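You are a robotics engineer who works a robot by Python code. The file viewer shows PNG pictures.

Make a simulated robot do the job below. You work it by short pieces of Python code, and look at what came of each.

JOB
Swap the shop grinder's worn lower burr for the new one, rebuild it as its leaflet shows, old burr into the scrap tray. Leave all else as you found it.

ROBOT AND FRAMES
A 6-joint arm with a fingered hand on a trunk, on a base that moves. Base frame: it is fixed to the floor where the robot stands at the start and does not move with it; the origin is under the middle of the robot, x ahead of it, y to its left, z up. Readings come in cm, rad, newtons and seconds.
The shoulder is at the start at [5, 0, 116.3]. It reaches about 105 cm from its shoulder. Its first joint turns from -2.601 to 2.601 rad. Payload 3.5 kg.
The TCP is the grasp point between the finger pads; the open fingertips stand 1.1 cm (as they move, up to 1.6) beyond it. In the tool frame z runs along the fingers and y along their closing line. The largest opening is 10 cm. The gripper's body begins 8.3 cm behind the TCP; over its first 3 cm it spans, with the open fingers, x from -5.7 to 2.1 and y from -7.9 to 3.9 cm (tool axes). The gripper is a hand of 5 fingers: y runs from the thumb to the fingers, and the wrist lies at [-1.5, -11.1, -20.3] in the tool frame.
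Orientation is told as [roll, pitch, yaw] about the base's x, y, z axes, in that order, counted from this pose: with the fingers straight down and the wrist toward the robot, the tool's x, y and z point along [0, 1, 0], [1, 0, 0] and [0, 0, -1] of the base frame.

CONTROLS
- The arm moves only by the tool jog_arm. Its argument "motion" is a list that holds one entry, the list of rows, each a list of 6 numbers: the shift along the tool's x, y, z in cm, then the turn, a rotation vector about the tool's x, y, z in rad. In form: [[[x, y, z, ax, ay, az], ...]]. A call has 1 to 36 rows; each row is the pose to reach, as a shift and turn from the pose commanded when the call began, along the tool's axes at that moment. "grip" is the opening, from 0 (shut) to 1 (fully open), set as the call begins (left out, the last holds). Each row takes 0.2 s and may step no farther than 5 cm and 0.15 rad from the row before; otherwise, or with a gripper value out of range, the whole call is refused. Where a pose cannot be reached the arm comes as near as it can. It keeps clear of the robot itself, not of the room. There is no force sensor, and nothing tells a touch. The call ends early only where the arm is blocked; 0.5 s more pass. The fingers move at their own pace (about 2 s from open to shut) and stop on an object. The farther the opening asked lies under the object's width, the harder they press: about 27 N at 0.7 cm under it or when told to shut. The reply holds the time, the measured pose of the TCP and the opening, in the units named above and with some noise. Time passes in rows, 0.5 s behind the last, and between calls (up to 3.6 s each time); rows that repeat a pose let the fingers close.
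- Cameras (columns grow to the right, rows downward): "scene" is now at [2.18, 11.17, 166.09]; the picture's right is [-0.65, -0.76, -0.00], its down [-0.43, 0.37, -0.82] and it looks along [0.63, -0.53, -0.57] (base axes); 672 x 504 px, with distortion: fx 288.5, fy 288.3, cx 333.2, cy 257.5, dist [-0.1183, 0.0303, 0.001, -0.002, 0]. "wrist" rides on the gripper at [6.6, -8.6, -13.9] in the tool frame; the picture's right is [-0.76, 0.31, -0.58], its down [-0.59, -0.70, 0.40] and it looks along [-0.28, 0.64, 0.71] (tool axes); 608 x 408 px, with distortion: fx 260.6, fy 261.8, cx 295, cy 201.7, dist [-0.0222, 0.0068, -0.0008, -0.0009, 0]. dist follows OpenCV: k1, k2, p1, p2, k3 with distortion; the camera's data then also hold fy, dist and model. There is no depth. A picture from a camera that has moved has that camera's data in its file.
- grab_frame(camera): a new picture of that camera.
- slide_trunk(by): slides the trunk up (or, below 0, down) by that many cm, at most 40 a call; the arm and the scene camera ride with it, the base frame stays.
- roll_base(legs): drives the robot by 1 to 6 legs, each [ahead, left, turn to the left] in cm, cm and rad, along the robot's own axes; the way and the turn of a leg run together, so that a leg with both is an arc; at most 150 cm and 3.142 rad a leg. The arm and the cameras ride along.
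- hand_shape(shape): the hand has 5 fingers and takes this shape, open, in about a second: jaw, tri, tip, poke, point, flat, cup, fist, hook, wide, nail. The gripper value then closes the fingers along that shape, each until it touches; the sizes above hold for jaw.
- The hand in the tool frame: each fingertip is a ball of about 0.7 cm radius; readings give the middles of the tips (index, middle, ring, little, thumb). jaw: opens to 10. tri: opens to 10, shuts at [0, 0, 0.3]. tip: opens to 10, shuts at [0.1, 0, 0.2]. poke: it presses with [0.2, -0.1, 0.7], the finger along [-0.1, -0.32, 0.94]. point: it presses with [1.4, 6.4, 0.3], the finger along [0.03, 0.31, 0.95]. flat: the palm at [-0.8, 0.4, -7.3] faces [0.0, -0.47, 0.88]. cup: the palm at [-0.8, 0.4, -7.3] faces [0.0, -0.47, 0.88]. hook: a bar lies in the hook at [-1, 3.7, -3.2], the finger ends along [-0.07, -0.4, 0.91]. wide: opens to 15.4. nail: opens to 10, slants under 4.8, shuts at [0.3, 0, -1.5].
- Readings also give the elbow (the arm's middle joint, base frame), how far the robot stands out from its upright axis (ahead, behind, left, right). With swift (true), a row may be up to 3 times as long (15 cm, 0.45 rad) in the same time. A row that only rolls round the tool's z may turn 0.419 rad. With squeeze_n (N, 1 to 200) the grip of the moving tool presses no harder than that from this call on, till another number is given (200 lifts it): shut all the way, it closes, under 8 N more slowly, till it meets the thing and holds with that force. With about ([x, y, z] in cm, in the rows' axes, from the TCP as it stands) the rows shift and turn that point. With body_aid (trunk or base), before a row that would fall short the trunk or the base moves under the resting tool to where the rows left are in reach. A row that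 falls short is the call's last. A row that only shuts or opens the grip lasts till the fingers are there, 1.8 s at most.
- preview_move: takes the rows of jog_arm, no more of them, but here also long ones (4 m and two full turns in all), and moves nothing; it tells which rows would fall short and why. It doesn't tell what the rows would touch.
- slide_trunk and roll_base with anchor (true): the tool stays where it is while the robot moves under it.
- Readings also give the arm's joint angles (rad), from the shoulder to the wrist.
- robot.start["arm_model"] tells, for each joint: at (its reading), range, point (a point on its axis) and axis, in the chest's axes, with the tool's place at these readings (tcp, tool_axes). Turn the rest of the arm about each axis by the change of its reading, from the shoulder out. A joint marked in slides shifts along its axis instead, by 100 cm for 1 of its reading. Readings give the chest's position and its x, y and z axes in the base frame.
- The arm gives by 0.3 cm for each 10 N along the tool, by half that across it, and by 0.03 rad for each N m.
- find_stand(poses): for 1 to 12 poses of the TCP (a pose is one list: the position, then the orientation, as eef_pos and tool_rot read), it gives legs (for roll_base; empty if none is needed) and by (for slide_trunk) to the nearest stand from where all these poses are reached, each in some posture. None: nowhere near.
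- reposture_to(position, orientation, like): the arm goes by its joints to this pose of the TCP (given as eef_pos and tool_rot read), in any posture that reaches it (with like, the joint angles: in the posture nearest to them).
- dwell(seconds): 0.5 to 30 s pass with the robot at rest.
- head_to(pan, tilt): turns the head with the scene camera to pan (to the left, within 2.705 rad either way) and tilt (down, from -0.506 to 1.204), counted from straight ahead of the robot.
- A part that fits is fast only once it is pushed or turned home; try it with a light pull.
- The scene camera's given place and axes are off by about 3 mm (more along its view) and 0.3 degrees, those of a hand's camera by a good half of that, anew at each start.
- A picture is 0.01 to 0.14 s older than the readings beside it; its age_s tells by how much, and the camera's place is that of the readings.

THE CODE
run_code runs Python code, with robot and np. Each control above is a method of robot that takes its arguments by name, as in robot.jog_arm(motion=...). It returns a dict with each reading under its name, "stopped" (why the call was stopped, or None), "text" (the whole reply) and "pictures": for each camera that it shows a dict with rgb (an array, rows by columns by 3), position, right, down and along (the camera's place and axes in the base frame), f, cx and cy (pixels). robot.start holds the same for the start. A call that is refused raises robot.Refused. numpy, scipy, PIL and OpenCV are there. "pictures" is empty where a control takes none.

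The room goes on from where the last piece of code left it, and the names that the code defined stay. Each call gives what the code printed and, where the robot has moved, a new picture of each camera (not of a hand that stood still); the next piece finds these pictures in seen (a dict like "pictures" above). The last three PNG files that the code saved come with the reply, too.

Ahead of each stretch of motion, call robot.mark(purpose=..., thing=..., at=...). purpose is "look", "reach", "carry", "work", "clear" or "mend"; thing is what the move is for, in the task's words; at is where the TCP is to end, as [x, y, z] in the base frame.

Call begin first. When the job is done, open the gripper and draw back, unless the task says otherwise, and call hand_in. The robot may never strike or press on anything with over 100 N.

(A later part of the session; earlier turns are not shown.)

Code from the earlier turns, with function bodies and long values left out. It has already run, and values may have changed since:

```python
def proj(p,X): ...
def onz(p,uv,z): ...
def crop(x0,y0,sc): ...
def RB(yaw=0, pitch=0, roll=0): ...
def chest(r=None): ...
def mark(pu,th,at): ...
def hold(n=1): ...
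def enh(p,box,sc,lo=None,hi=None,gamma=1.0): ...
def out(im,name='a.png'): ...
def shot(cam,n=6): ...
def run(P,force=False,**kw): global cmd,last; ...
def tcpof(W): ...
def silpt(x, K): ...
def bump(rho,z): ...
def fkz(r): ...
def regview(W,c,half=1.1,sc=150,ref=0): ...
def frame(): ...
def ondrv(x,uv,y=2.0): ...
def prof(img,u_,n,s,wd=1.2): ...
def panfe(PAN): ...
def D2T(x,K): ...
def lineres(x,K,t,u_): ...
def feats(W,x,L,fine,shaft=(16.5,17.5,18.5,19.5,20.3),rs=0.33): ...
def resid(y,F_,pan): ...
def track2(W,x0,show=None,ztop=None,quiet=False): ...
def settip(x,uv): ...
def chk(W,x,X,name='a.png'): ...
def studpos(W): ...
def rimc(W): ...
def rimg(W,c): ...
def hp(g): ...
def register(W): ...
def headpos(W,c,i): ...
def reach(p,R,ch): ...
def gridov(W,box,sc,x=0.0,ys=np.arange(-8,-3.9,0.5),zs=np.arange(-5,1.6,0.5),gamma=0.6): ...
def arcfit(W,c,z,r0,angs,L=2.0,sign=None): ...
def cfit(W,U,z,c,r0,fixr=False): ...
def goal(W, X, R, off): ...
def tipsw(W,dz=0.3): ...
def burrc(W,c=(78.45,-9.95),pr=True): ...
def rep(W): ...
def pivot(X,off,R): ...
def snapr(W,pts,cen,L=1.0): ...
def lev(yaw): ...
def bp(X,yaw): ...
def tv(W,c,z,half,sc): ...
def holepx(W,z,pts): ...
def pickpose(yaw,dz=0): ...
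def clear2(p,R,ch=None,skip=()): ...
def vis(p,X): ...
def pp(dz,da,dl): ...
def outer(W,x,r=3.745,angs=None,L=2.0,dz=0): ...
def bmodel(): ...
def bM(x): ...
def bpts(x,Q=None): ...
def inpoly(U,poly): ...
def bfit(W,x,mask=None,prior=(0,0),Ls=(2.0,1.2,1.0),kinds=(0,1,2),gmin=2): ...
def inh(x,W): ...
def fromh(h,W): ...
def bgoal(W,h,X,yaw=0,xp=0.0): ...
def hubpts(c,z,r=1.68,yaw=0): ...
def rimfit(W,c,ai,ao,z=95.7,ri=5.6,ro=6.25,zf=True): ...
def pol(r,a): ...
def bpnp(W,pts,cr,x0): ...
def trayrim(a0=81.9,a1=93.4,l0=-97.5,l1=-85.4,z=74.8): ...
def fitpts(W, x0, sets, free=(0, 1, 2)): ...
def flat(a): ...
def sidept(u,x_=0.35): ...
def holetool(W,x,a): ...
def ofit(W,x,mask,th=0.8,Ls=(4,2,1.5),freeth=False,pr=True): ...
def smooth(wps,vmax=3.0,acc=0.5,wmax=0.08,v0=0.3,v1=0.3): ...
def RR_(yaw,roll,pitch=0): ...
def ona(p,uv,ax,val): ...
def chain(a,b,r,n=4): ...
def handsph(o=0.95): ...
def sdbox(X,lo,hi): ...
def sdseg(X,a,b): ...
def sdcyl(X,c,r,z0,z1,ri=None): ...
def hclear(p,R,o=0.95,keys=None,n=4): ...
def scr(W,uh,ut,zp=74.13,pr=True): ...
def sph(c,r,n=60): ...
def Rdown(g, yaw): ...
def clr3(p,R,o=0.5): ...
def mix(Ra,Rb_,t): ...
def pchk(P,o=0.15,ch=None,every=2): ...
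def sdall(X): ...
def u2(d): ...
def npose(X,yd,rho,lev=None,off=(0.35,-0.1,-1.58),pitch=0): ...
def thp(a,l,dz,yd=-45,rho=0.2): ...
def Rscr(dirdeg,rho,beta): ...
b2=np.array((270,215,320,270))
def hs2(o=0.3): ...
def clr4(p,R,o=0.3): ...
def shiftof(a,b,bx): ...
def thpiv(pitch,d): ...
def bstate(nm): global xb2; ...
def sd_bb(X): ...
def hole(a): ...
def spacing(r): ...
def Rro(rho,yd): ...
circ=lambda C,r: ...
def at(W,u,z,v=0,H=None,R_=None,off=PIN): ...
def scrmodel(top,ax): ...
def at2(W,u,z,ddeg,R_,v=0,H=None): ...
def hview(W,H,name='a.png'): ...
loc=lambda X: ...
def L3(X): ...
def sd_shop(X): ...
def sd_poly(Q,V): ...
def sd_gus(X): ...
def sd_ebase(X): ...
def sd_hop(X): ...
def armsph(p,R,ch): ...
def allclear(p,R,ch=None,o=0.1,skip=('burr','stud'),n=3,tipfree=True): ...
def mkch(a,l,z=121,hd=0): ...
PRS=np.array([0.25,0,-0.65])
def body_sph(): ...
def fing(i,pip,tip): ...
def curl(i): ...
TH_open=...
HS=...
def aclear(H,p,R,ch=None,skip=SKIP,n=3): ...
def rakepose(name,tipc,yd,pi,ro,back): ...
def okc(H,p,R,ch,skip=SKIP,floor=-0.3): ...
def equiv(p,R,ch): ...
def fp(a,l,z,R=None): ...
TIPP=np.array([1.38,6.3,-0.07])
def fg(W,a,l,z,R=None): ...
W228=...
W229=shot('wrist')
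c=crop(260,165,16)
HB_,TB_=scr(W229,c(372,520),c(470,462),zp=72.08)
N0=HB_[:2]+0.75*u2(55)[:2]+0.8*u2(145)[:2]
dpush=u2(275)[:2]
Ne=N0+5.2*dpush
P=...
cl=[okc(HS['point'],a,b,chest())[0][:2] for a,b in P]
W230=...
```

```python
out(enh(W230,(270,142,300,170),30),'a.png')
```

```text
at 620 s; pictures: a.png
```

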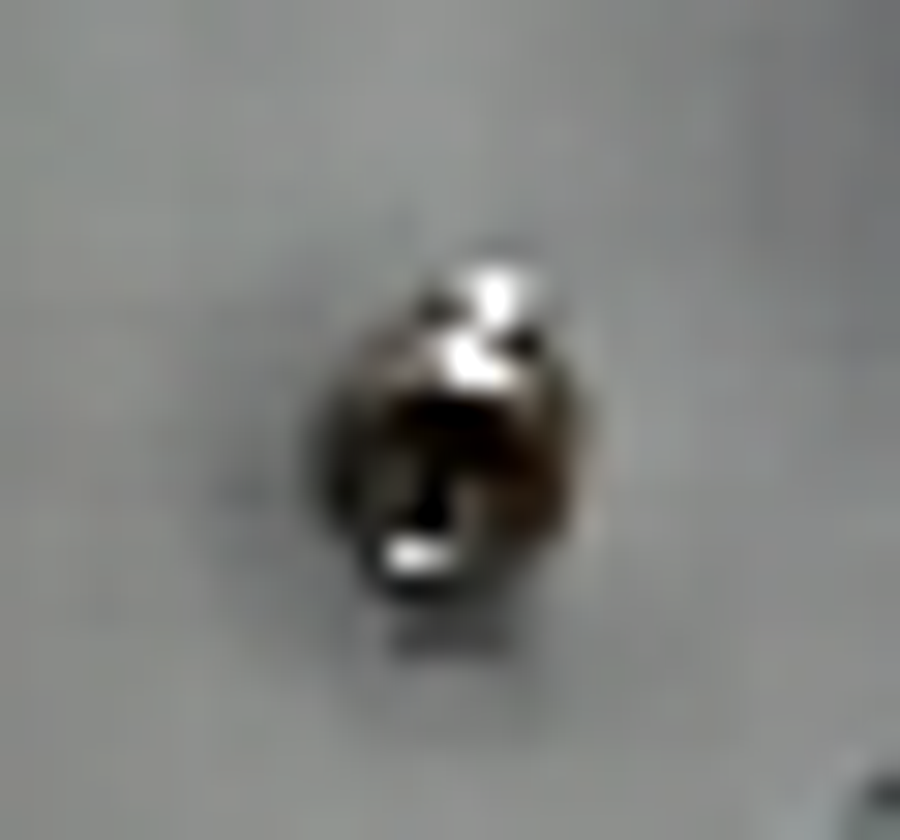

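```python
c=crop(270,142,30); HB_,TB_=scr(W230,c(447,455),c(487,320),zp=72.08)
ch=chest()
def search(name,H,tipc,X,yds,ros,pis,floor=-0.25,n=5,chs=None):
    res=[]
    for dz in (chs or (0,)):
      ch=(chest()[0]+[0,0,dz],chest()[1])
      for yd in yds:
        for ro in ros:
            for pi in pis:
                R=RB(np.radians(yd),pi,ro); p=np.array(X)-R@np.array(tipc); rc=reach(p,R,ch)
                if rc>80.8: continue
                cl=okc(H,p,R,ch,floor=floor); res.append((cl[0][0],dz,yd,pi,ro,round(float(rc),1),cl[:2]))
    print(name)
    for r_ in sorted(res,key=lambda t:-t[0])[:n]: print('  ',r_)
search('nail press',handsph(0.1),PRS,HB_,range(0,120,5),(-0.3,-0.15,0,0.15,0.3,0.45,0.6,0.68),(-0.12,0),floor=-0.35,chs=(0,-6))
Xr=[HB_[0],HB_[1]+2.2,72.78]
search('jaw im',HS['jaw'],(-0.25,5.65,0.2),Xr,range(60,120,5),(-0.23,-0.1),(0,0.1),n=2)
search('jaw mr',HS['jaw'],(-1.95,5.75,0.2),Xr,range(60,120,5),(0.23,0.1),(0,0.1),n=2)
search('tri',HS['tri'],(-0.25,5.65,0.2),Xr,range(60,120,5),(-0.23,-0.1),(0,0.1),n=2)
```

```text
head [ 97.345 -54.86   72.5  ] tip [ 97.469 -53.709  72.28 ] len 1.18 dir 84.0 | tool [ 2.615 10.406  3.22 ] [ 2.632 11.514  3.62 ]
nail press
   (0.9, 0, 35, -0.12, 0.68, 75.7, [(0.9, 'board', [1.0, 5.0, -4.0]), (1.0, 'gus', [7.0, -9.0, -15.0])])
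   (0.9, -6, 35, -0.12, 0.68, 74.1, [(0.9, 'board', [1.0, 5.0, -4.0]), (1.0, 'gus', [7.0, -9.0, -15.0])])
   (0.8, 0, 30, 0, 0.68, 75.6, [(0.8, 'board', [1.0, 5.0, -4.0]), (1.2, 'gus', [7.0, -9.0, -15.0])])
   (0.8, -6, 30, 0, 0.68, 74.1, [(0.8, 'board', [1.0, 5.0, -4.0]), (1.2, 'gus', [7.0, -9.0, -15.0])])
   (0.6, 0, 40, -0.12, 0.68, 77.0, [(0.6, 'board', [1.0, 5.0, -4.0]), (1.0, 'strain', [-4.0, 2.0, -7.0])])
jaw im
   (-0.6, 0, 95, 0, -0.1, 78.2, [(-0.6, 'board', [-3.0, 6.0, 0.0]), (-0.0, 'shop', 'arm')])
   (-0.8, 0, 90, 0, -0.1, 77.0, [(-0.8, 'shop', 'arm'), (-0.3, 'board', [-3.0, 6.0, 0.0])])
jaw mr
   (0.0, 0, 75, 0, 0.23, 77.2, [(0.0, 'shop', 'arm'), (0.3, 'board', [-3.0, 6.0, -2.0])])
   (-0.0, 0, 80, 0, 0.23, 78.6, [(-0.0, 'shop', 'arm'), (0.1, 'board', [-3.0, 6.0, -2.0])])
tri
   (-0.0, 0, 95, 0, -0.1, 78.2, [(-0.0, 'shop', 'arm'), (0.1, 'board', [-1.0, 6.0, 0.0])])
   (-0.2, 0, 100, 0, -0.1, 79.6, [(-0.2, 'shop', 'arm'), (0.0, 'board', [-1.0, 6.0, 0.0])])
at 620 s; pictures: none, as the robot has not moved
```

```python
ax=u2(84)[:2]
P=smooth([fg(W230,*(HB_[:2]+ax*0.3),74.5),fg(W230,*(HB_[:2]+ax*1.2),74.2)],vmax=1.5,acc=0.35,v1=0.2)
cl=[okc(HS['point'],a,b,chest())[0][:2] for a,b in P]; print(len(P),min(cl))
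print(okc(HS['point'],*fg(W230,*(HB_[:2]+ax*1.3),73.3),chest()))
if min(c_[0] for c_ in cl)>0.5:
    r=run(P)
    W231=shot('wrist'); out(enh(W231,(260,160,320,215),16),'a.png'); print(proj(W231,HB_))
```

```text
8 (1.4, 'drv')
[(1.5, 'board', [1.0, 6.0, -0.0]), (2.9, 'drv', 'arm'), (3.0, 'strain', [-4.0, 2.0, -5.0])]
t 621.7 pos [ 97.453 -60.272  72.77 ] err [-0.006 -0.078 -0.069] rerr [2. 4. 1.] gap 9.3 q [-0.4, 1.346, 0.0, 0.3, 0.829, -1.11, -1.229]
[291.978 195.776]
at 622 s; pictures: scene, wrist, a.png
```

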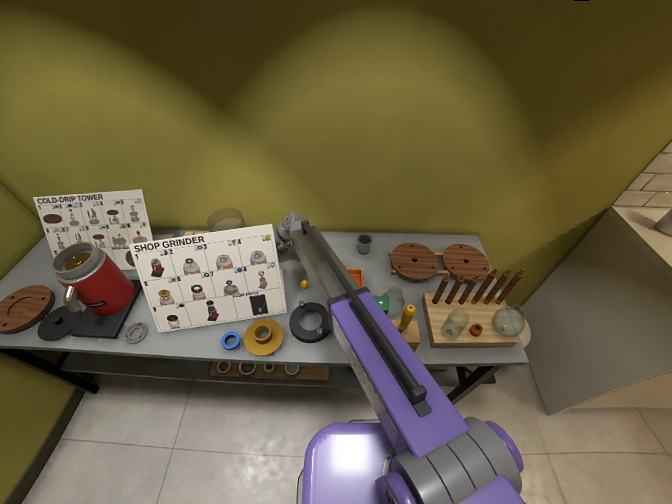

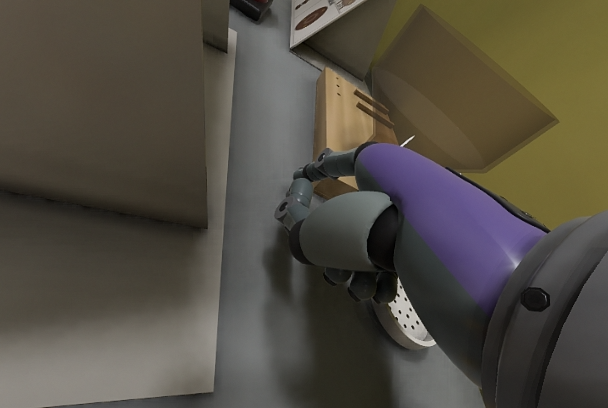

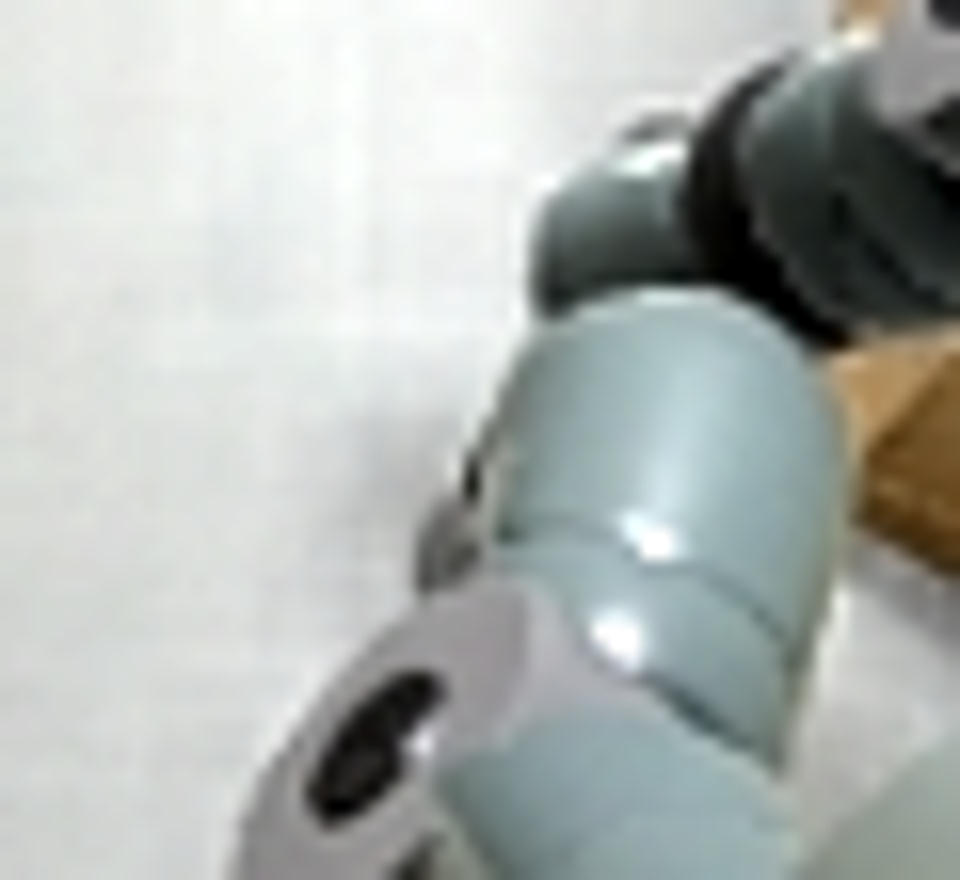

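```python
HB_=onz(W231,(291.3,194.9),72.5); print(HB_)
pt=lambda s,z:fg(W231,*(HB_[:2]+ax*s),z)
P=[pt(1.35,73.8),pt(1.35,73.45),pt(1.3,73.3),pt(1.1,73.3)]+[pt(s,73.3) for s in np.arange(0.8,-3.3,-0.4)]
Ne=HB_[:2]-3.2*ax
P+=[fg(W231,*(Ne+[0,0.25]),73.6),fg(W231,*(Ne+[0.5,0.1]),74.2),fg(W231,*(Ne+[1.2,-0.8]),74.7),fg(W231,*(Ne+[1.5,-1.3]),74.8)]
cl=[okc(HS['point'],a,b,chest())[0][:2] for a,b in P]; print(len(P),min(cl))
if min(c_[0] for c_ in cl)>0.7:
    r=run(P)
    W232=shot('wrist'); out(enh(W232,(250,150,310,210),16),'a.png'); print(Ne,proj(W232,np.r_[Ne-0.85*ax,72.5]))
```

```text
[ 97.274 -54.799  72.5  ]
19 (1.2, 'board')
t 625.8 pos [ 98.594 -65.462  73.61 ] err [-0.051  0.087  0.054] rerr [-2.  3.  2.] gap 0.01 q [-0.33, 1.354, 0.0, 0.288, 0.833, -1.161, -1.278]
[ 96.939 -57.981] [273.023 183.721]
at 626 s; pictures: scene, wrist, a.png
```

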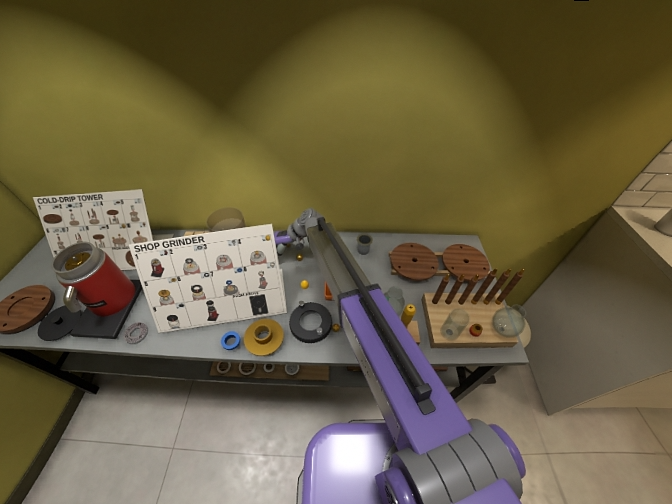

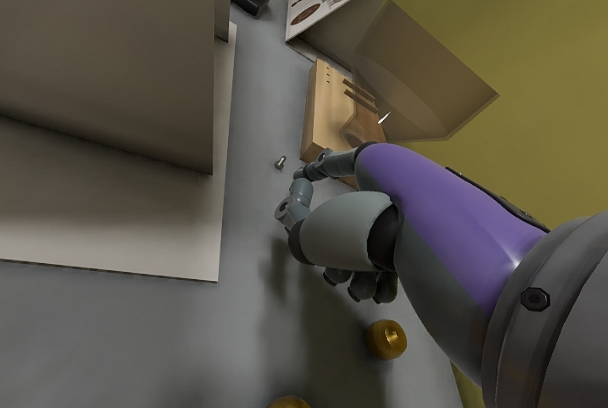

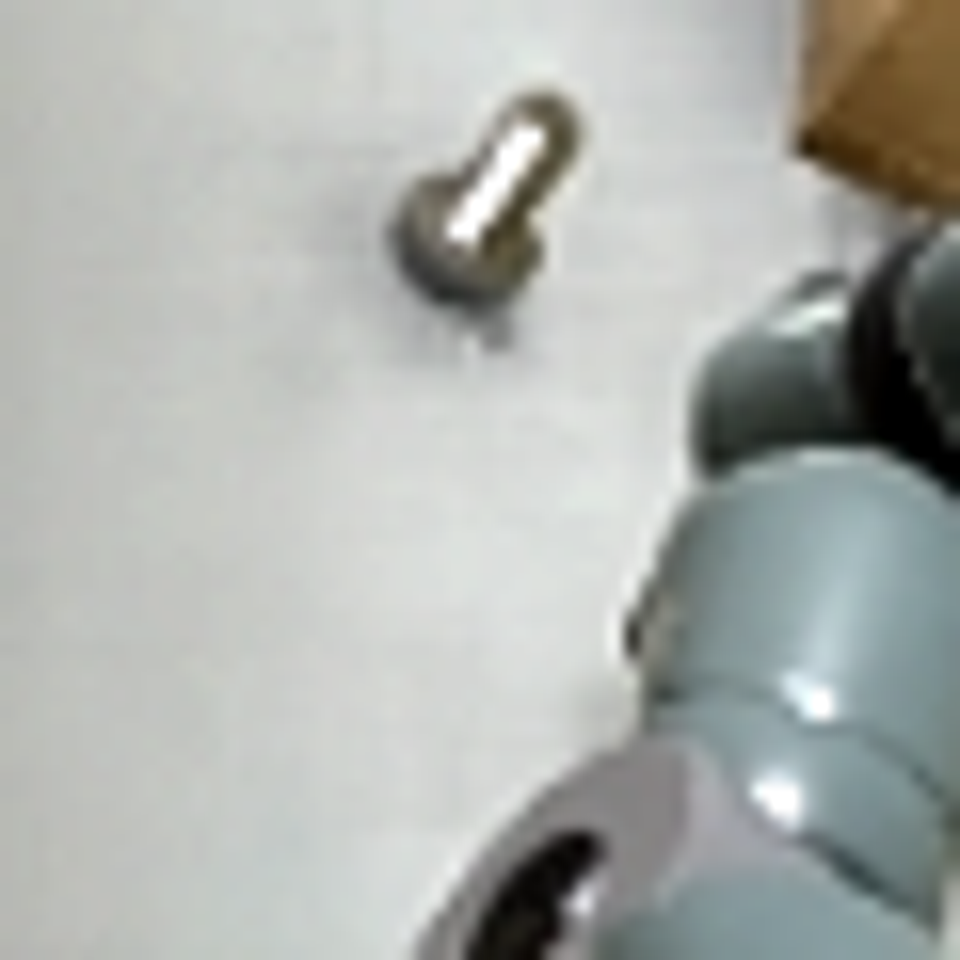

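```python
c=crop(250,150,16)
SB=onz(W232,c(467,235),72.05+0.36); ST=onz(W232,c(542,122),72.05+1.32); print(SB,ST)
for l in (-55.4,-57,-58,-59.5,-61):
    search('nail tip %.1f'%l,handsph(0.6),(0.28,0,-0.5),[96.8,l,72.95],range(70,125,5),(-0.2,-0.1,0,0.1,0.2),(-0.15,0),floor=-0.1,n=2)
```

```text
[ 97.008 -55.844  72.41 ] [ 96.994 -55.855  73.37 ]
nail tip -55.4
   (0.6, 0, 70, -0.15, 0.2, 78.0, [(0.6, 'shop', 'arm'), (0.8, 'board', [0.0, 3.0, -3.0])])
   (0.4, 0, 75, -0.15, 0.2, 79.1, [(0.4, 'shop', 'arm'), (0.8, 'hop', [-4.0, 2.0, -9.0])])
nail tip -57.0
   (1.5, 0, 80, -0.15, 0.1, 78.0, [(1.5, 'shop', 'arm'), (1.6, 'board', [1.0, 5.0, -4.0])])
   (1.5, 0, 80, -0.15, 0.2, 79.7, [(1.5, 'board', [1.0, 5.0, -4.0]), (1.8, 'hop', [-4.0, 2.0, -9.0])])
nail tip -58.0
   (2.2, 0, 85, -0.15, 0.1, 78.7, [(2.2, 'board', [1.0, 5.0, -4.0]), (2.2, 'shop', 'arm')])
   (2.2, 0, 90, -0.15, 0, 78.1, [(2.2, 'shop', 'arm'), (2.4, 'hop', [-4.0, 2.0, -9.0])])
nail tip -59.5
   (3.5, 0, 110, -0.15, -0.2, 78.3, [(3.5, 'drv', 'arm'), (3.5, 'shop', 'arm')])
   (3.4, 0, 120, -0.15, -0.2, 80.7, [(3.4, 'gus', [1.0, 2.0, -9.0]), (3.4, 'shop', 'arm')])
nail tip -61.0
   (3.2, 0, 95, -0.15, -0.1, 76.2, [(3.2, 'drv', 'arm'), (3.4, 'shop', [7.0, -9.0, -15.0])])
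   (3.2, 0, 100, -0.15, -0.2, 75.5, [(3.2, 'drv', 'arm'), (3.4, 'gus', [1.0, 2.0, -9.0])])
at 626 s; pictures: none, as the robot has not moved
```

```python
ax=u2(88)[:2]
pt=lambda s,z:fg(W232,*(SB[:2]+ax*s),z)
P=smooth([pt(-0.8,75.0),pt(1.3,74.7),pt(1.7,73.8),pt(1.65,72.8)],vmax=1.3,acc=0.3,v1=0.2)
cl=[okc(HS['point'],a,b,chest())[0][:2] for a,b in P]; print(len(P),min(cl))
print([round(float(np.linalg.norm(a+b@TIPP-ST)),2) for a,b in P])
Pa=P[:int(np.argmax([(a+b@TIPP)[2]<74.5 for a,b in P]))]
if min(c_[0] for c_ in cl)>0.7:
    r=run(Pa)
    W233=shot('wrist'); out(enh(W233,(260,175,320,230),16),'a.png'); print(proj(W233,SB),proj(W233,ST))
```

```text
9 (1.6, 'drv')
[3.56, 3.01, 2.29, 1.59, 1.48, 1.78, 1.72, 1.75, 1.82]
t 627.1 pos [ 97.388 -61.637  73.65 ] err [-0.004 -0.03   0.155] rerr [-3.  2.  1.] gap 0.01 q [-0.384, 1.354, 0.0, 0.291, 0.826, -1.122, -1.237]
[284.555 197.596] [289.926 190.753]
at 627 s; pictures: scene, wrist, a.png
```

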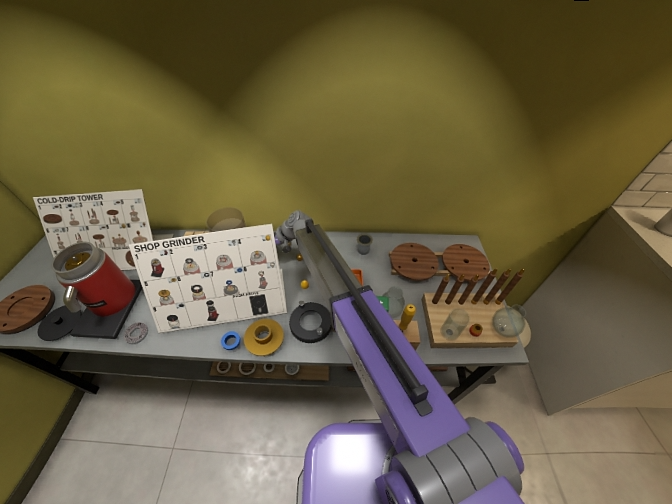

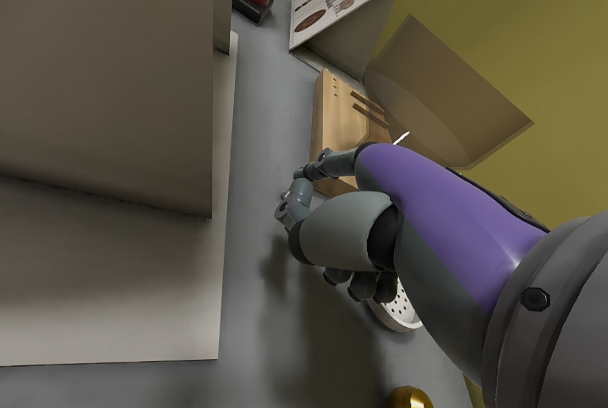

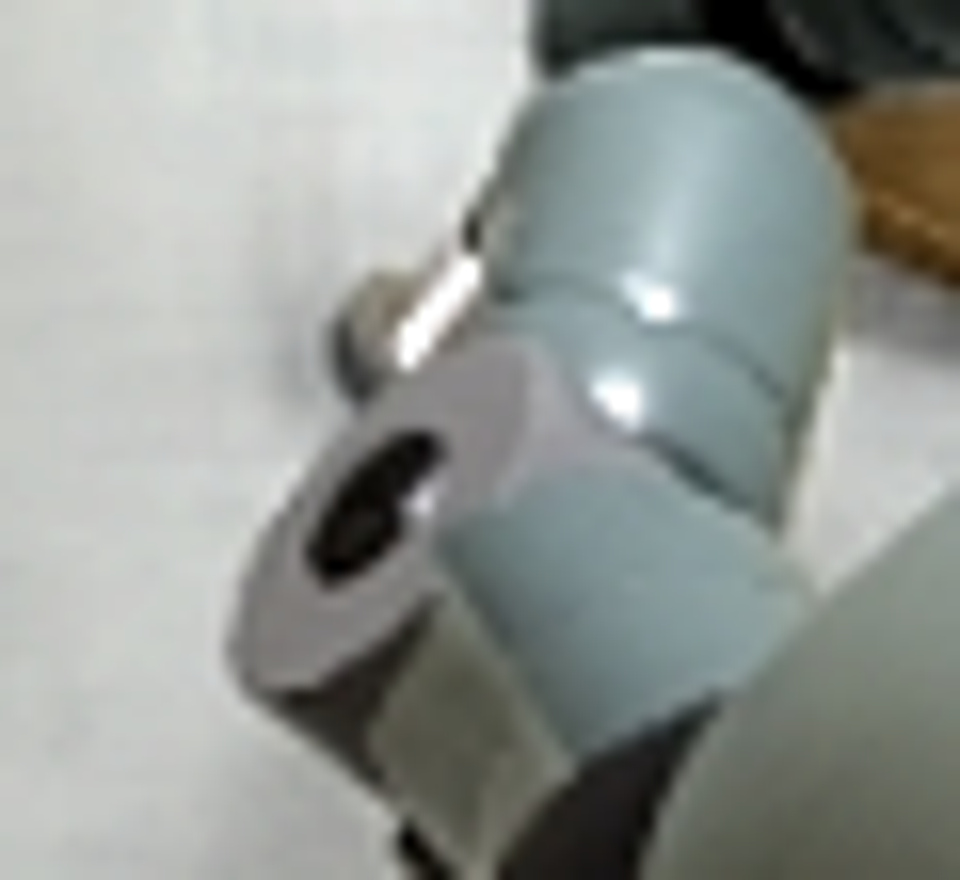

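```python
c=crop(260,175,16); SB=onz(W233,c(410,352),72.43); print(SB)
for X in ((96.0,-58.3),(97,-58.3),(98,-58.3),(96.3,-59.3),(97.5,-59.5),(97,-57)):
    search('nail %s'%(X,),handsph(0.75),(0.28,0,-0.55),[*X,72.05],range(50,135,5),(0,),(-0.06,0),floor=-0.5,n=4,chs=(0,))
```

```text
[ 97.035 -55.711  72.43 ]
nail (96.0, -58.3)
   (0.9, 0, 90, -0.06, 0, 78.0, [(0.9, 'shop', 'arm'), (2.4, 'hop', [-4.0, 2.0, -9.0])])
   (0.7, 0, 100, -0.06, 0, 80.0, [(0.7, 'shop', 'arm'), (2.0, 'hop', [-4.0, 2.0, -9.0])])
   (0.6, 0, 85, -0.06, 0, 77.0, [(0.6, 'shop', 'arm'), (2.2, 'board', [1.0, 5.0, -4.0])])
   (0.5, 0, 95, -0.06, 0, 79.0, [(0.5, 'shop', 'arm'), (2.2, 'hop', [-4.0, 2.0, -9.0])])
nail (97, -58.3)
   (0.9, 0, 85, -0.06, 0, 77.8, [(0.9, 'shop', 'arm'), (1.4, 'board', [1.0, 5.0, -4.0])])
   (0.9, 0, 95, -0.06, 0, 79.8, [(0.9, 'shop', 'arm'), (1.7, 'hop', [-4.0, 2.0, -9.0])])
   (0.6, 0, 90, -0.06, 0, 78.8, [(0.6, 'shop', 'arm'), (1.7, 'board', [1.0, 5.0, -4.0])])
   (0.5, 0, 80, -0.06, 0, 76.9, [(0.5, 'shop', 'arm'), (1.1, 'board', [1.0, 5.0, -4.0])])
nail (98, -58.3)
   (1.3, 0, 95, -0.06, 0, 80.7, [(1.3, 'board', [1.0, 5.0, -4.0]), (1.3, 'hop', [-4.0, 2.0, -9.0])])
   (1.0, 0, 90, -0.06, 0, 79.7, [(1.0, 'board', [1.0, 5.0, -4.0]), (1.0, 'shop', 'arm')])
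   (0.7, 0, 80, -0.06, 0, 77.8, [(0.7, 'board', [1.0, 5.0, -4.0]), (0.9, 'shop', 'arm')])
   (0.7, 0, 85, -0.06, 0, 78.7, [(0.7, 'shop', 'arm'), (0.8, 'board', [1.0, 5.0, -4.0])])
nail (96.3, -59.3)
   (1.7, 0, 90, -0.06, 0, 77.8, [(1.7, 'shop', 'arm'), (2.8, 'board', [1.0, 5.0, -4.0])])
   (1.6, 0, 100, -0.06, 0, 79.8, [(1.6, 'shop', 'arm'), (2.7, 'hop', [-4.0, 2.0, -9.0])])
   (1.4, 0, 85, -0.06, 0, 76.8, [(1.4, 'shop', 'arm'), (2.5, 'board', [1.0, 5.0, -4.0])])
   (1.4, 0, 95, -0.06, 0, 78.8, [(1.4, 'shop', 'arm'), (2.9, 'hop', [-4.0, 2.0, -9.0])])
nail (97.5, -59.5)
   (2.2, 0, 100, -0.06, 0, 80.8, [(2.2, 'shop', 'arm'), (2.3, 'hop', [-4.0, 2.0, -9.0])])
   (2.0, 0, 85, -0.06, 0, 77.8, [(2.0, 'board', [1.0, 5.0, -4.0]), (2.0, 'shop', 'arm')])
   (2.0, 0, 95, -0.06, 0, 79.8, [(2.0, 'shop', 'arm'), (2.4, 'board', [1.0, 5.0, -4.0])])
   (1.8, 0, 90, -0.06, 0, 78.7, [(1.8, 'shop', 'arm'), (2.2, 'board', [1.0, 5.0, -4.0])])
nail (97, -57)
   (-0.1, 0, 85, -0.06, 0, 78.4, [(-0.1, 'shop', 'arm'), (0.9, 'board', [1.0, 5.0, -4.0])])
   (-0.1, 0, 95, -0.06, 0, 80.4, [(-0.1, 'shop', 'arm'), (0.6, 'hop', [-4.0, 2.0, -9.0])])
   (-0.3, 0, 80, -0.06, 0, 77.5, [(-0.3, 'shop', 'arm'), (0.6, 'board', [1.0, 5.0, -4.0])])
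   (-0.4, 0, 90, -0.06, 0, 79.4, [(-0.4, 'shop', 'arm'), (0.9, 'hop', [-4.0, 2.0, -9.0])])
at 627 s; pictures: none, as the robot has not moved
```

```python
ax=u2(90)[:2]
pt=lambda s,z:fg(W233,*(SB[:2]+ax*s+[-0.03,0]),z)
P=smooth([pt(1.5,74.6),pt(1.85,73.8),pt(1.85,72.8)],vmax=1.0,acc=0.3,v1=0.2)
P+=[pt(s,72.8) for s in np.arange(1.6,-1.75,-0.3)]
Ne=SB[:2]-1.7*ax
P+=[fg(W233,*(Ne+[0,0.3]),73.3),fg(W233,*(Ne+[0.2,0.2]),74.2),fg(W233,*(Ne+[1.0,-1.0]),74.9),fg(W233,*(Ne+[1.6,-2.5]),75.2),fg(W233,*(Ne+[1.9,-3.3]),75.3)]
cl=[okc(HS['point'],a,b,chest())[0][:2] for a,b in P]; print(len(P),min(cl))
if min(c_[0] for c_ in cl)>0.7:
    r=run(P)
    W234=shot('wrist'); out(enh(W234,(245,145,305,205),16),'a.png')
```

```text
23 (1.1, 'drv')
t 632.2 pos [ 99.126 -66.942  73.8  ] err [-0.058 -0.005 -0.017] rerr [-6. -1.  2.] gap 0.01 q [-0.309, 1.356, 0.0, 0.288, 0.833, -1.176, -1.29]
at 632 s; pictures: scene, wrist, a.png
```

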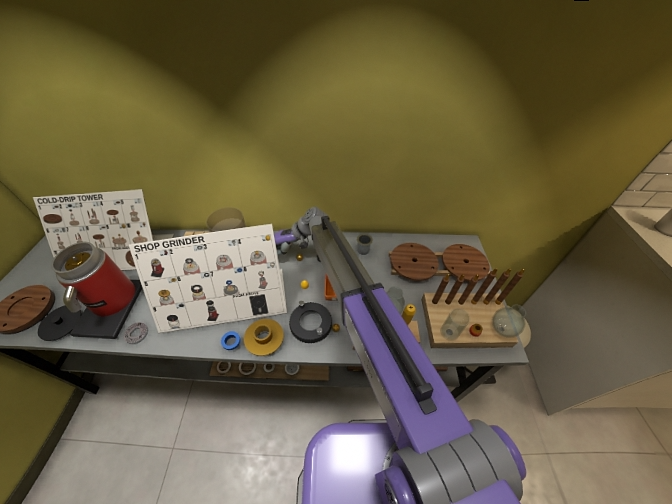

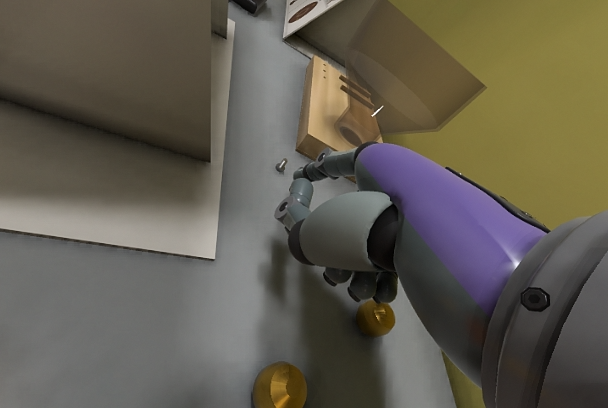

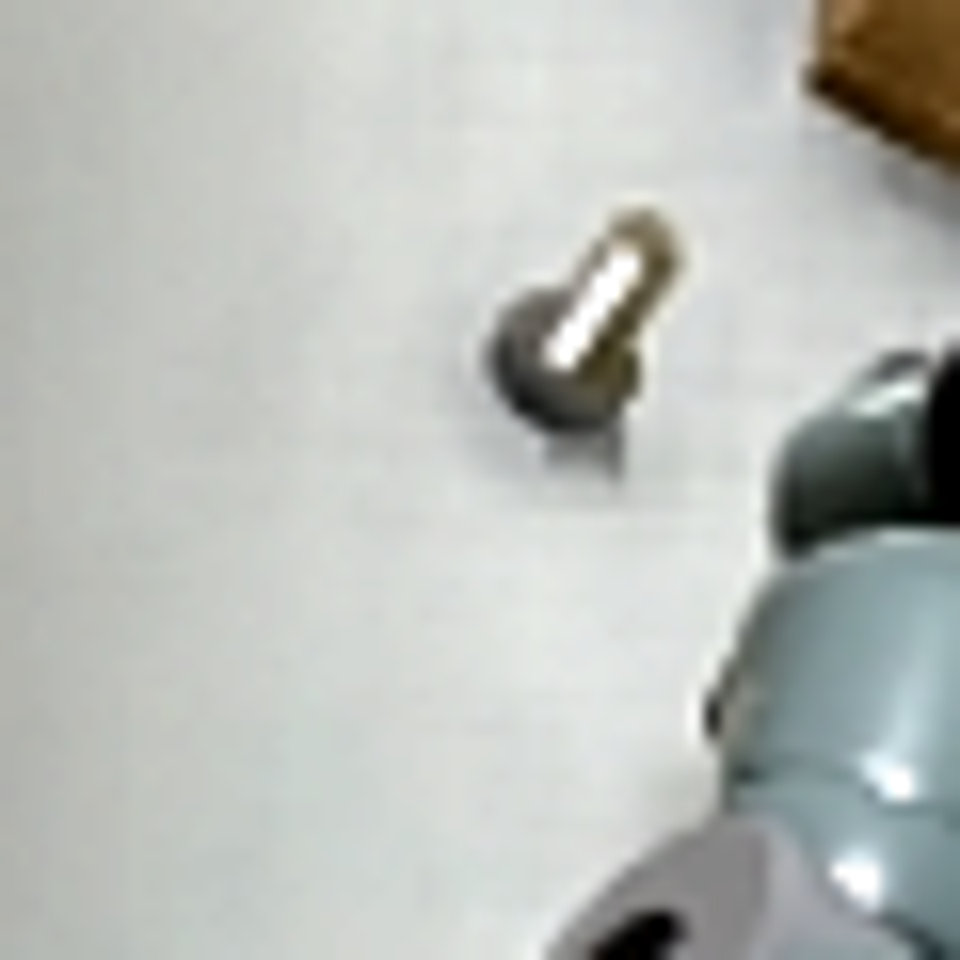

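```python
c=crop(245,145,16)
SB=onz(W234,c(567,352),72.05+0.36); ST=onz(W234,c(640,245),72.05+1.32); print(SB,ST,Ne)
search('nail tip',handsph(0.6),(0.28,0,-0.5),[*SB[:2],72.95],range(70,125,5),(-0.1,0,0.1),(-0.15,-0.08,0),floor=-0.1,n=8)
```

```text
[ 97.903 -57.18   72.41 ] [ 97.886 -57.226  73.37 ] [ 97.035 -57.411]
nail tip
   (1.5, 0, 85, -0.15, 0, 78.3, [(1.5, 'board', [1.0, 5.0, -4.0]), (1.5, 'hop', [-4.0, 2.0, -9.0])])
   (1.4, 0, 75, -0.15, 0.1, 77.8, [(1.4, 'board', [1.0, 5.0, -4.0]), (1.7, 'shop', 'arm')])
   (1.4, 0, 80, -0.15, 0.1, 78.9, [(1.4, 'board', [1.0, 5.0, -4.0]), (1.6, 'shop', 'arm')])
   (1.3, 0, 85, -0.15, 0.1, 80.0, [(1.3, 'hop', [-4.0, 2.0, -9.0]), (1.4, 'board', [1.0, 5.0, -4.0])])
   (1.3, 0, 90, -0.15, -0.1, 77.7, [(1.3, 'shop', 'arm'), (1.6, 'hop', [-4.0, 2.0, -9.0])])
   (1.2, 0, 70, -0.15, 0.1, 76.7, [(1.2, 'shop', 'arm'), (1.4, 'board', [1.0, 5.0, -4.0])])
   (1.2, 0, 90, -0.15, 0, 79.4, [(1.2, 'hop', [-4.0, 2.0, -9.0]), (1.4, 'shop', 'arm')])
   (1.1, 0, 80, -0.15, 0, 77.3, [(1.1, 'shop', 'arm'), (1.4, 'board', [1.0, 5.0, -4.0])])
at 632 s; pictures: none, as the robot has not moved
```

```python
HS['nailopen']=np.array(body_sph()+TH_open+fing(0,(0.5,5.4,-4.4),(0,5.5,0.1))+curl(1)+curl(2)+curl(3))
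RT=RB(np.radians(85),-0.15,0); PIN=np.array([0.28,-0.05,-0.5])
p1=np.array([97.6,-64.0,77.6])
P=smooth([(p1,RT)],vmax=1.6,acc=0.4)
print([okc(HS['point'],a,b,chest())[0][:2] for a,b in P],aclear(HS['nailopen'],p1,RT))
r=run(P)
r=robot.hand_shape(shape='nail'); last=r
p2,R2=goal(W234,ST+[-0.2,-0.6,1.3],RT,PIN)
P=smooth([(p1+[0,0.6,-0.1],RT),(p1+[0,2.5,-0.6],RT),(p2,R2)],vmax=0.9,acc=0.15,v0=0.15)
print(len(P),[okc(HS['nailopen'] if i<5 else handsph(1.5),a,b,chest())[0][:2] for i,(a,b) in enumerate(P)])
```

```text
[(1.3, 'drv'), (1.8, 'drv'), (2.4, 'drv'), (3.0, 'drv'), (3.3, 'shop'), (2.9, 'shop')] [(2.9, 'shop', [7.0, -9.0, -15.0]), (3.5, 'bench', [0.0, -6.0, 0.0]), (3.7, 'drv', 'arm')]
t 633.8 pos [ 97.605 -63.919  77.57 ] err [ 0.005  0.081 -0.03 ] rerr [-3.  1. -1.] gap 0.01 q [-0.368, 1.408, 0.0, 0.264, 0.782, -1.121, -1.344]
15 [(2.7, 'shop'), (2.4, 'shop'), (2.1, 'shop'), (1.6, 'shop'), (1.2, 'shop'), (0.7, 'shop'), (0.3, 'shop'), (0.1, 'shop'), (0.0, 'shop'), (-0.1, 'shop'), (-0.2, 'shop'), (-1.0, 'shop'), (-1.6, 'shop'), (-2.0, 'shop'), (-2.4, 'shop')]
at 635 s; pictures: scene, wrist
```

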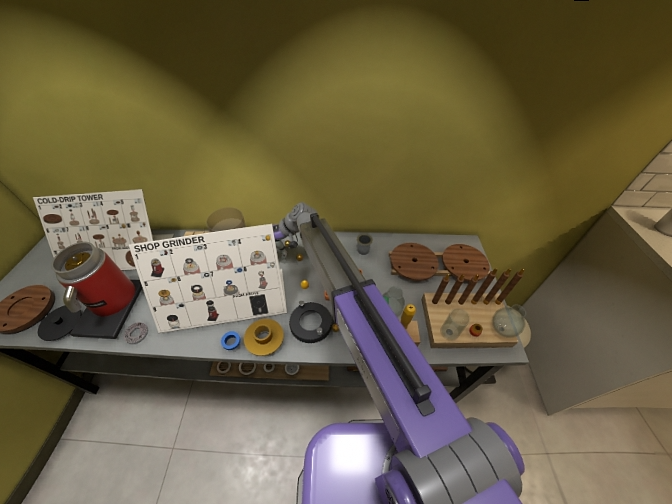

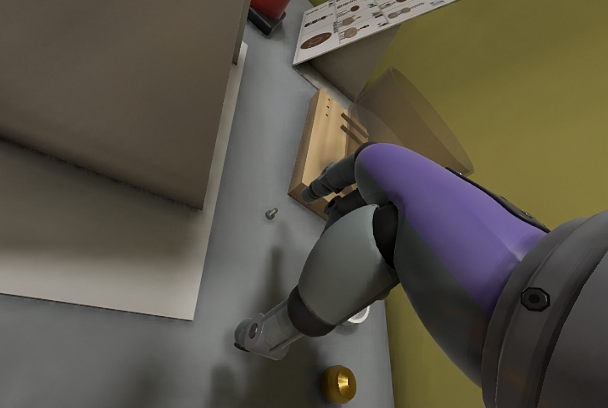

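```python
W235=shot('wrist'); u=proj(W235,SB).round().astype(int); bx=(u[0]-14,u[1]-16,u[0]+14,u[1]+12); out(enh(W235,bx,30),'a.png'); print(bx,proj(W235,SB),proj(W235,ST))
p2,R2=goal(W235,ST+[-0.0,-0.2,0.75],RT,PIN); print(p2)
P=smooth([(p1+[0,1.5,-1.0],RT),(p2+[0,-1.5,1.0],RT),(p2,R2)],vmax=0.9,acc=0.15,v0=0.15)
print(len(P),[okc(HS['nailopen'] if i<4 else handsph(1.5),a,b,chest())[0][:2] for i,(a,b) in enumerate(P)])
```

```text
(np.int64(256), np.int64(199), np.int64(284), np.int64(227)) [270.069 215.35 ] [275.443 210.869]
[ 98.086 -57.477  73.583]
12 [(2.7, 'shop'), (2.5, 'shop'), (2.2, 'shop'), (1.8, 'shop'), (1.5, 'shop'), (1.4, 'shop'), (1.6, 'shop'), (1.8, 'shop'), (2.2, 'shop'), (2.3, 'shop'), (2.0, 'shop'), (1.8, 'shop')]
at 637 s; pictures: a.png
```

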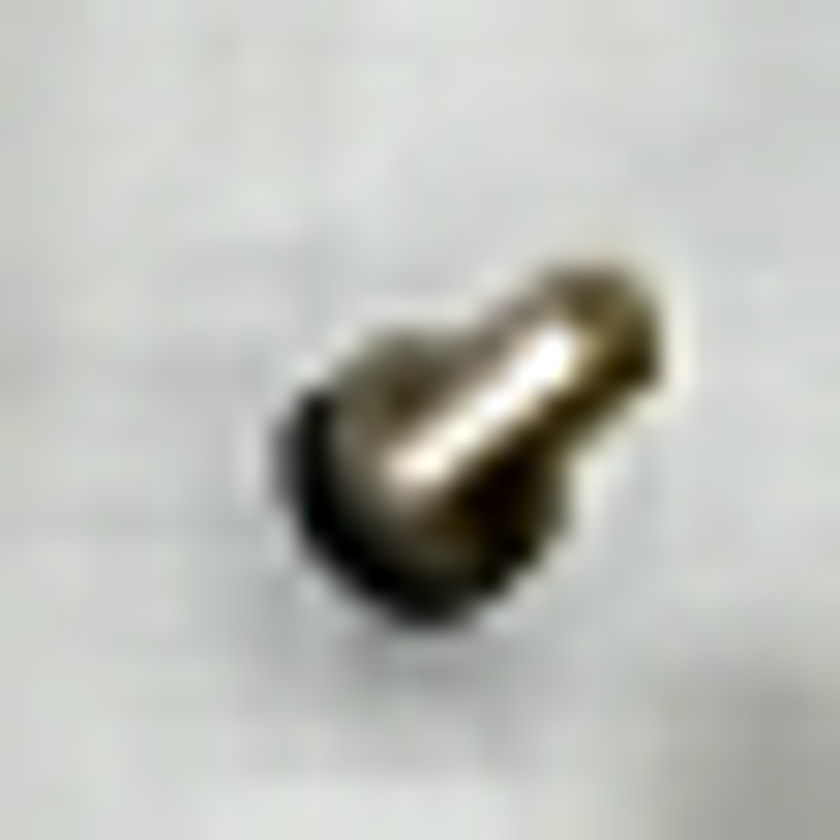

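```python
c=crop(256,199,30); SB=onz(W235,c(440,465),72.45); ST=onz(W235,c(600,330),73.37); print(SB,ST)
p2,R2=goal(W235,ST+[-0.0,-0.1,0.75],RT,PIN)
P=smooth([(p1+[0,1.5,-1.0],RT),(p2+[0,-1.5,1.0],RT),(p2,R2)],vmax=0.9,acc=0.15,v0=0.15)
mark('reach','screw behind the leaflet',p2-[0,0,1.1])
r=run(P,grip=0.13,squeeze_n=5); print(r['fingertips'])
W236=shot('wrist'); out(enh(W236,(262,225,312,270),20,gamma=0.8),'a.png'); print(proj(W236,SB),proj(W236,ST))
```

```text
[ 97.854 -57.059  72.45 ] [ 97.851 -57.068  73.37 ]
t 640.8 pos [ 98.169 -57.161  73.64 ] err [0.117 0.058 0.057] rerr [0. 4. 1.] gap 1.25 q [-0.449, 1.363, 0.0, 0.302, 0.792, -1.028, -1.325]
[[0.36, 1.36, -1.38], [-0.94, -1.09, -3.21], [-2.27, -1.71, -4.09], [-3.38, -1.47, -4.93], [0.22, -1.48, -1.49]]
[275.359 252.728] [283.267 247.561]
at 641 s; pictures: scene, wrist, a.png
```

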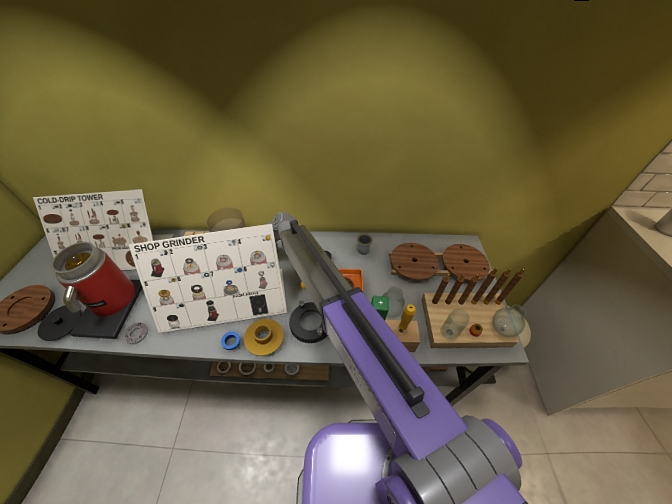

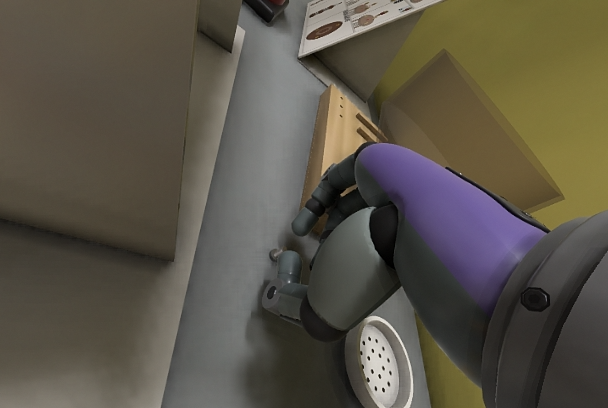

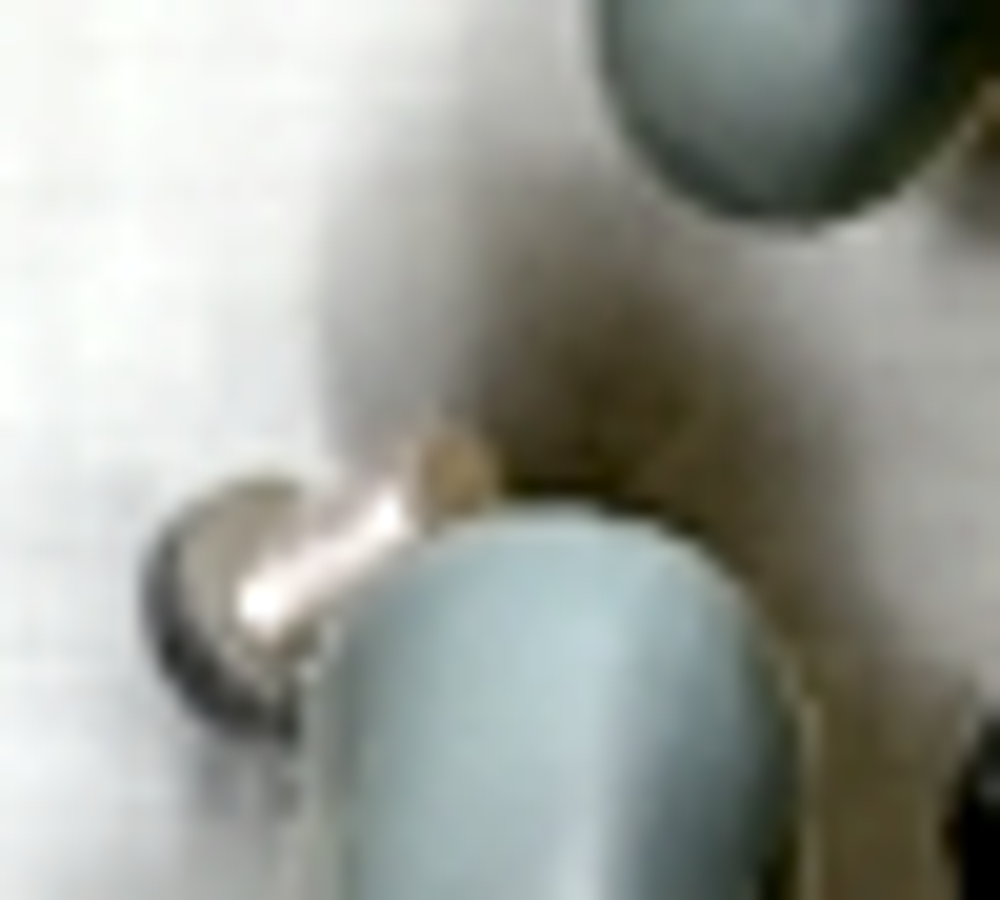

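```python
c=crop(262,225,20); ST=onz(W236,c(445,475),73.37); SB=onz(W236,c(285,590),72.45); pt_,Rt=tcpof(W236); print(SB,ST,Rt.T@(ST-pt_))
ST=np.r_[(ST[:2]+SB[:2])/2,73.37]
pg,Rg=goal(W236,ST+[0,0,-0.45],RT,PIN)
RT2=RB(np.radians(82),-0.08,0)
pe,Re=goal(W236,np.array([97.6,-64.3,73.37-0.5]),RT2,PIN)
print(okc(handsph(0.6),pg,Rg,chest()),okc(handsph(0.1),pe,Re,chest()))
r=run([(pg+[0,0,0.65],Rg),(pg+[0,0,0.2],Rg),(pg,Rg)])
W237=frame(); out(enh(W237,b2,18,gamma=0.8),'b.png')
r=run(hold(4),grip=0,squeeze_n=5); print(r['fingertips'],spacing(r))
W238=frame()
P=smooth([(pg+[0,-0.4,0.35],Rg),((pg+pe)/2+[0,0,0.45],mix(Rg,Re,0.5)),(pe+[0,0.4,0.35],Re),(pe,Re)],vmax=1.4,acc=0.35,v0=0.3,v1=0.2)
print(len(P),min(okc(handsph(0.1),a,b,chest())[0][:2] for a,b in P))
mark('carry','screw behind the leaflet',pe)
r=run(P); print(r['fingertips'],spacing(r))
W239=frame(); out(np.hstack([enh(W238,(265,220,315,275),12,gamma=0.8),enh(W239,(265,220,315,275),12,gamma=0.8)]),'a.png')
```

```text
[ 97.907 -57.135  72.45 ] [ 97.899 -57.097  73.37 ] [ 0.317 -0.046  0.178]
[(1.6, 'board', [1.0, 5.0, -4.0]), (1.6, 'hop', [-4.0, 2.0, -9.0]), (1.6, 'shop', 'arm')] [(2.7, 'drv', 'arm'), (3.0, 'shop', [7.0, -9.0, -15.0])]
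t 641.8 pos [ 98.052 -57.154  72.34 ] err [ 0.023 -0.024 -0.121] rerr [1. 1. 1.] gap 1.25 q [-0.447, 1.346, 0.0, 0.302, 0.799, -1.016, -1.339]
t 643.8 pos [ 98.049 -57.144  72.39 ] err [ 0.021 -0.014 -0.071] rerr [1. 1. 1.] gap 0.01 q [-0.449, 1.347, 0.0, 0.302, 0.799, -1.016, -1.337]
[[0.64, 0.38, -1.75], [-0.81, -1.41, -4.12], [-2.32, -1.98, -4.82], [-3.11, -1.86, -5.65], [0.36, -0.83, -1.48]] 1.2709838708654015
9 (1.8, 'shop')
t 646.0 pos [ 97.744 -64.316  72.23 ] err [ 0.018  0.047 -0.174] rerr [ 2. -1.  1.] gap 0.01 q [-0.38, 1.347, 0.0, 0.271, 0.723, -1.044, -1.307]
[[0.55, 0.24, -1.8], [-0.78, -1.62, -4.64], [-2.3, -1.83, -5.3], [-3.17, -1.78, -6.01], [0.22, -0.83, -1.58]] 1.1411397810960757
at 646 s; pictures: scene, wrist, b.png, a.png
```

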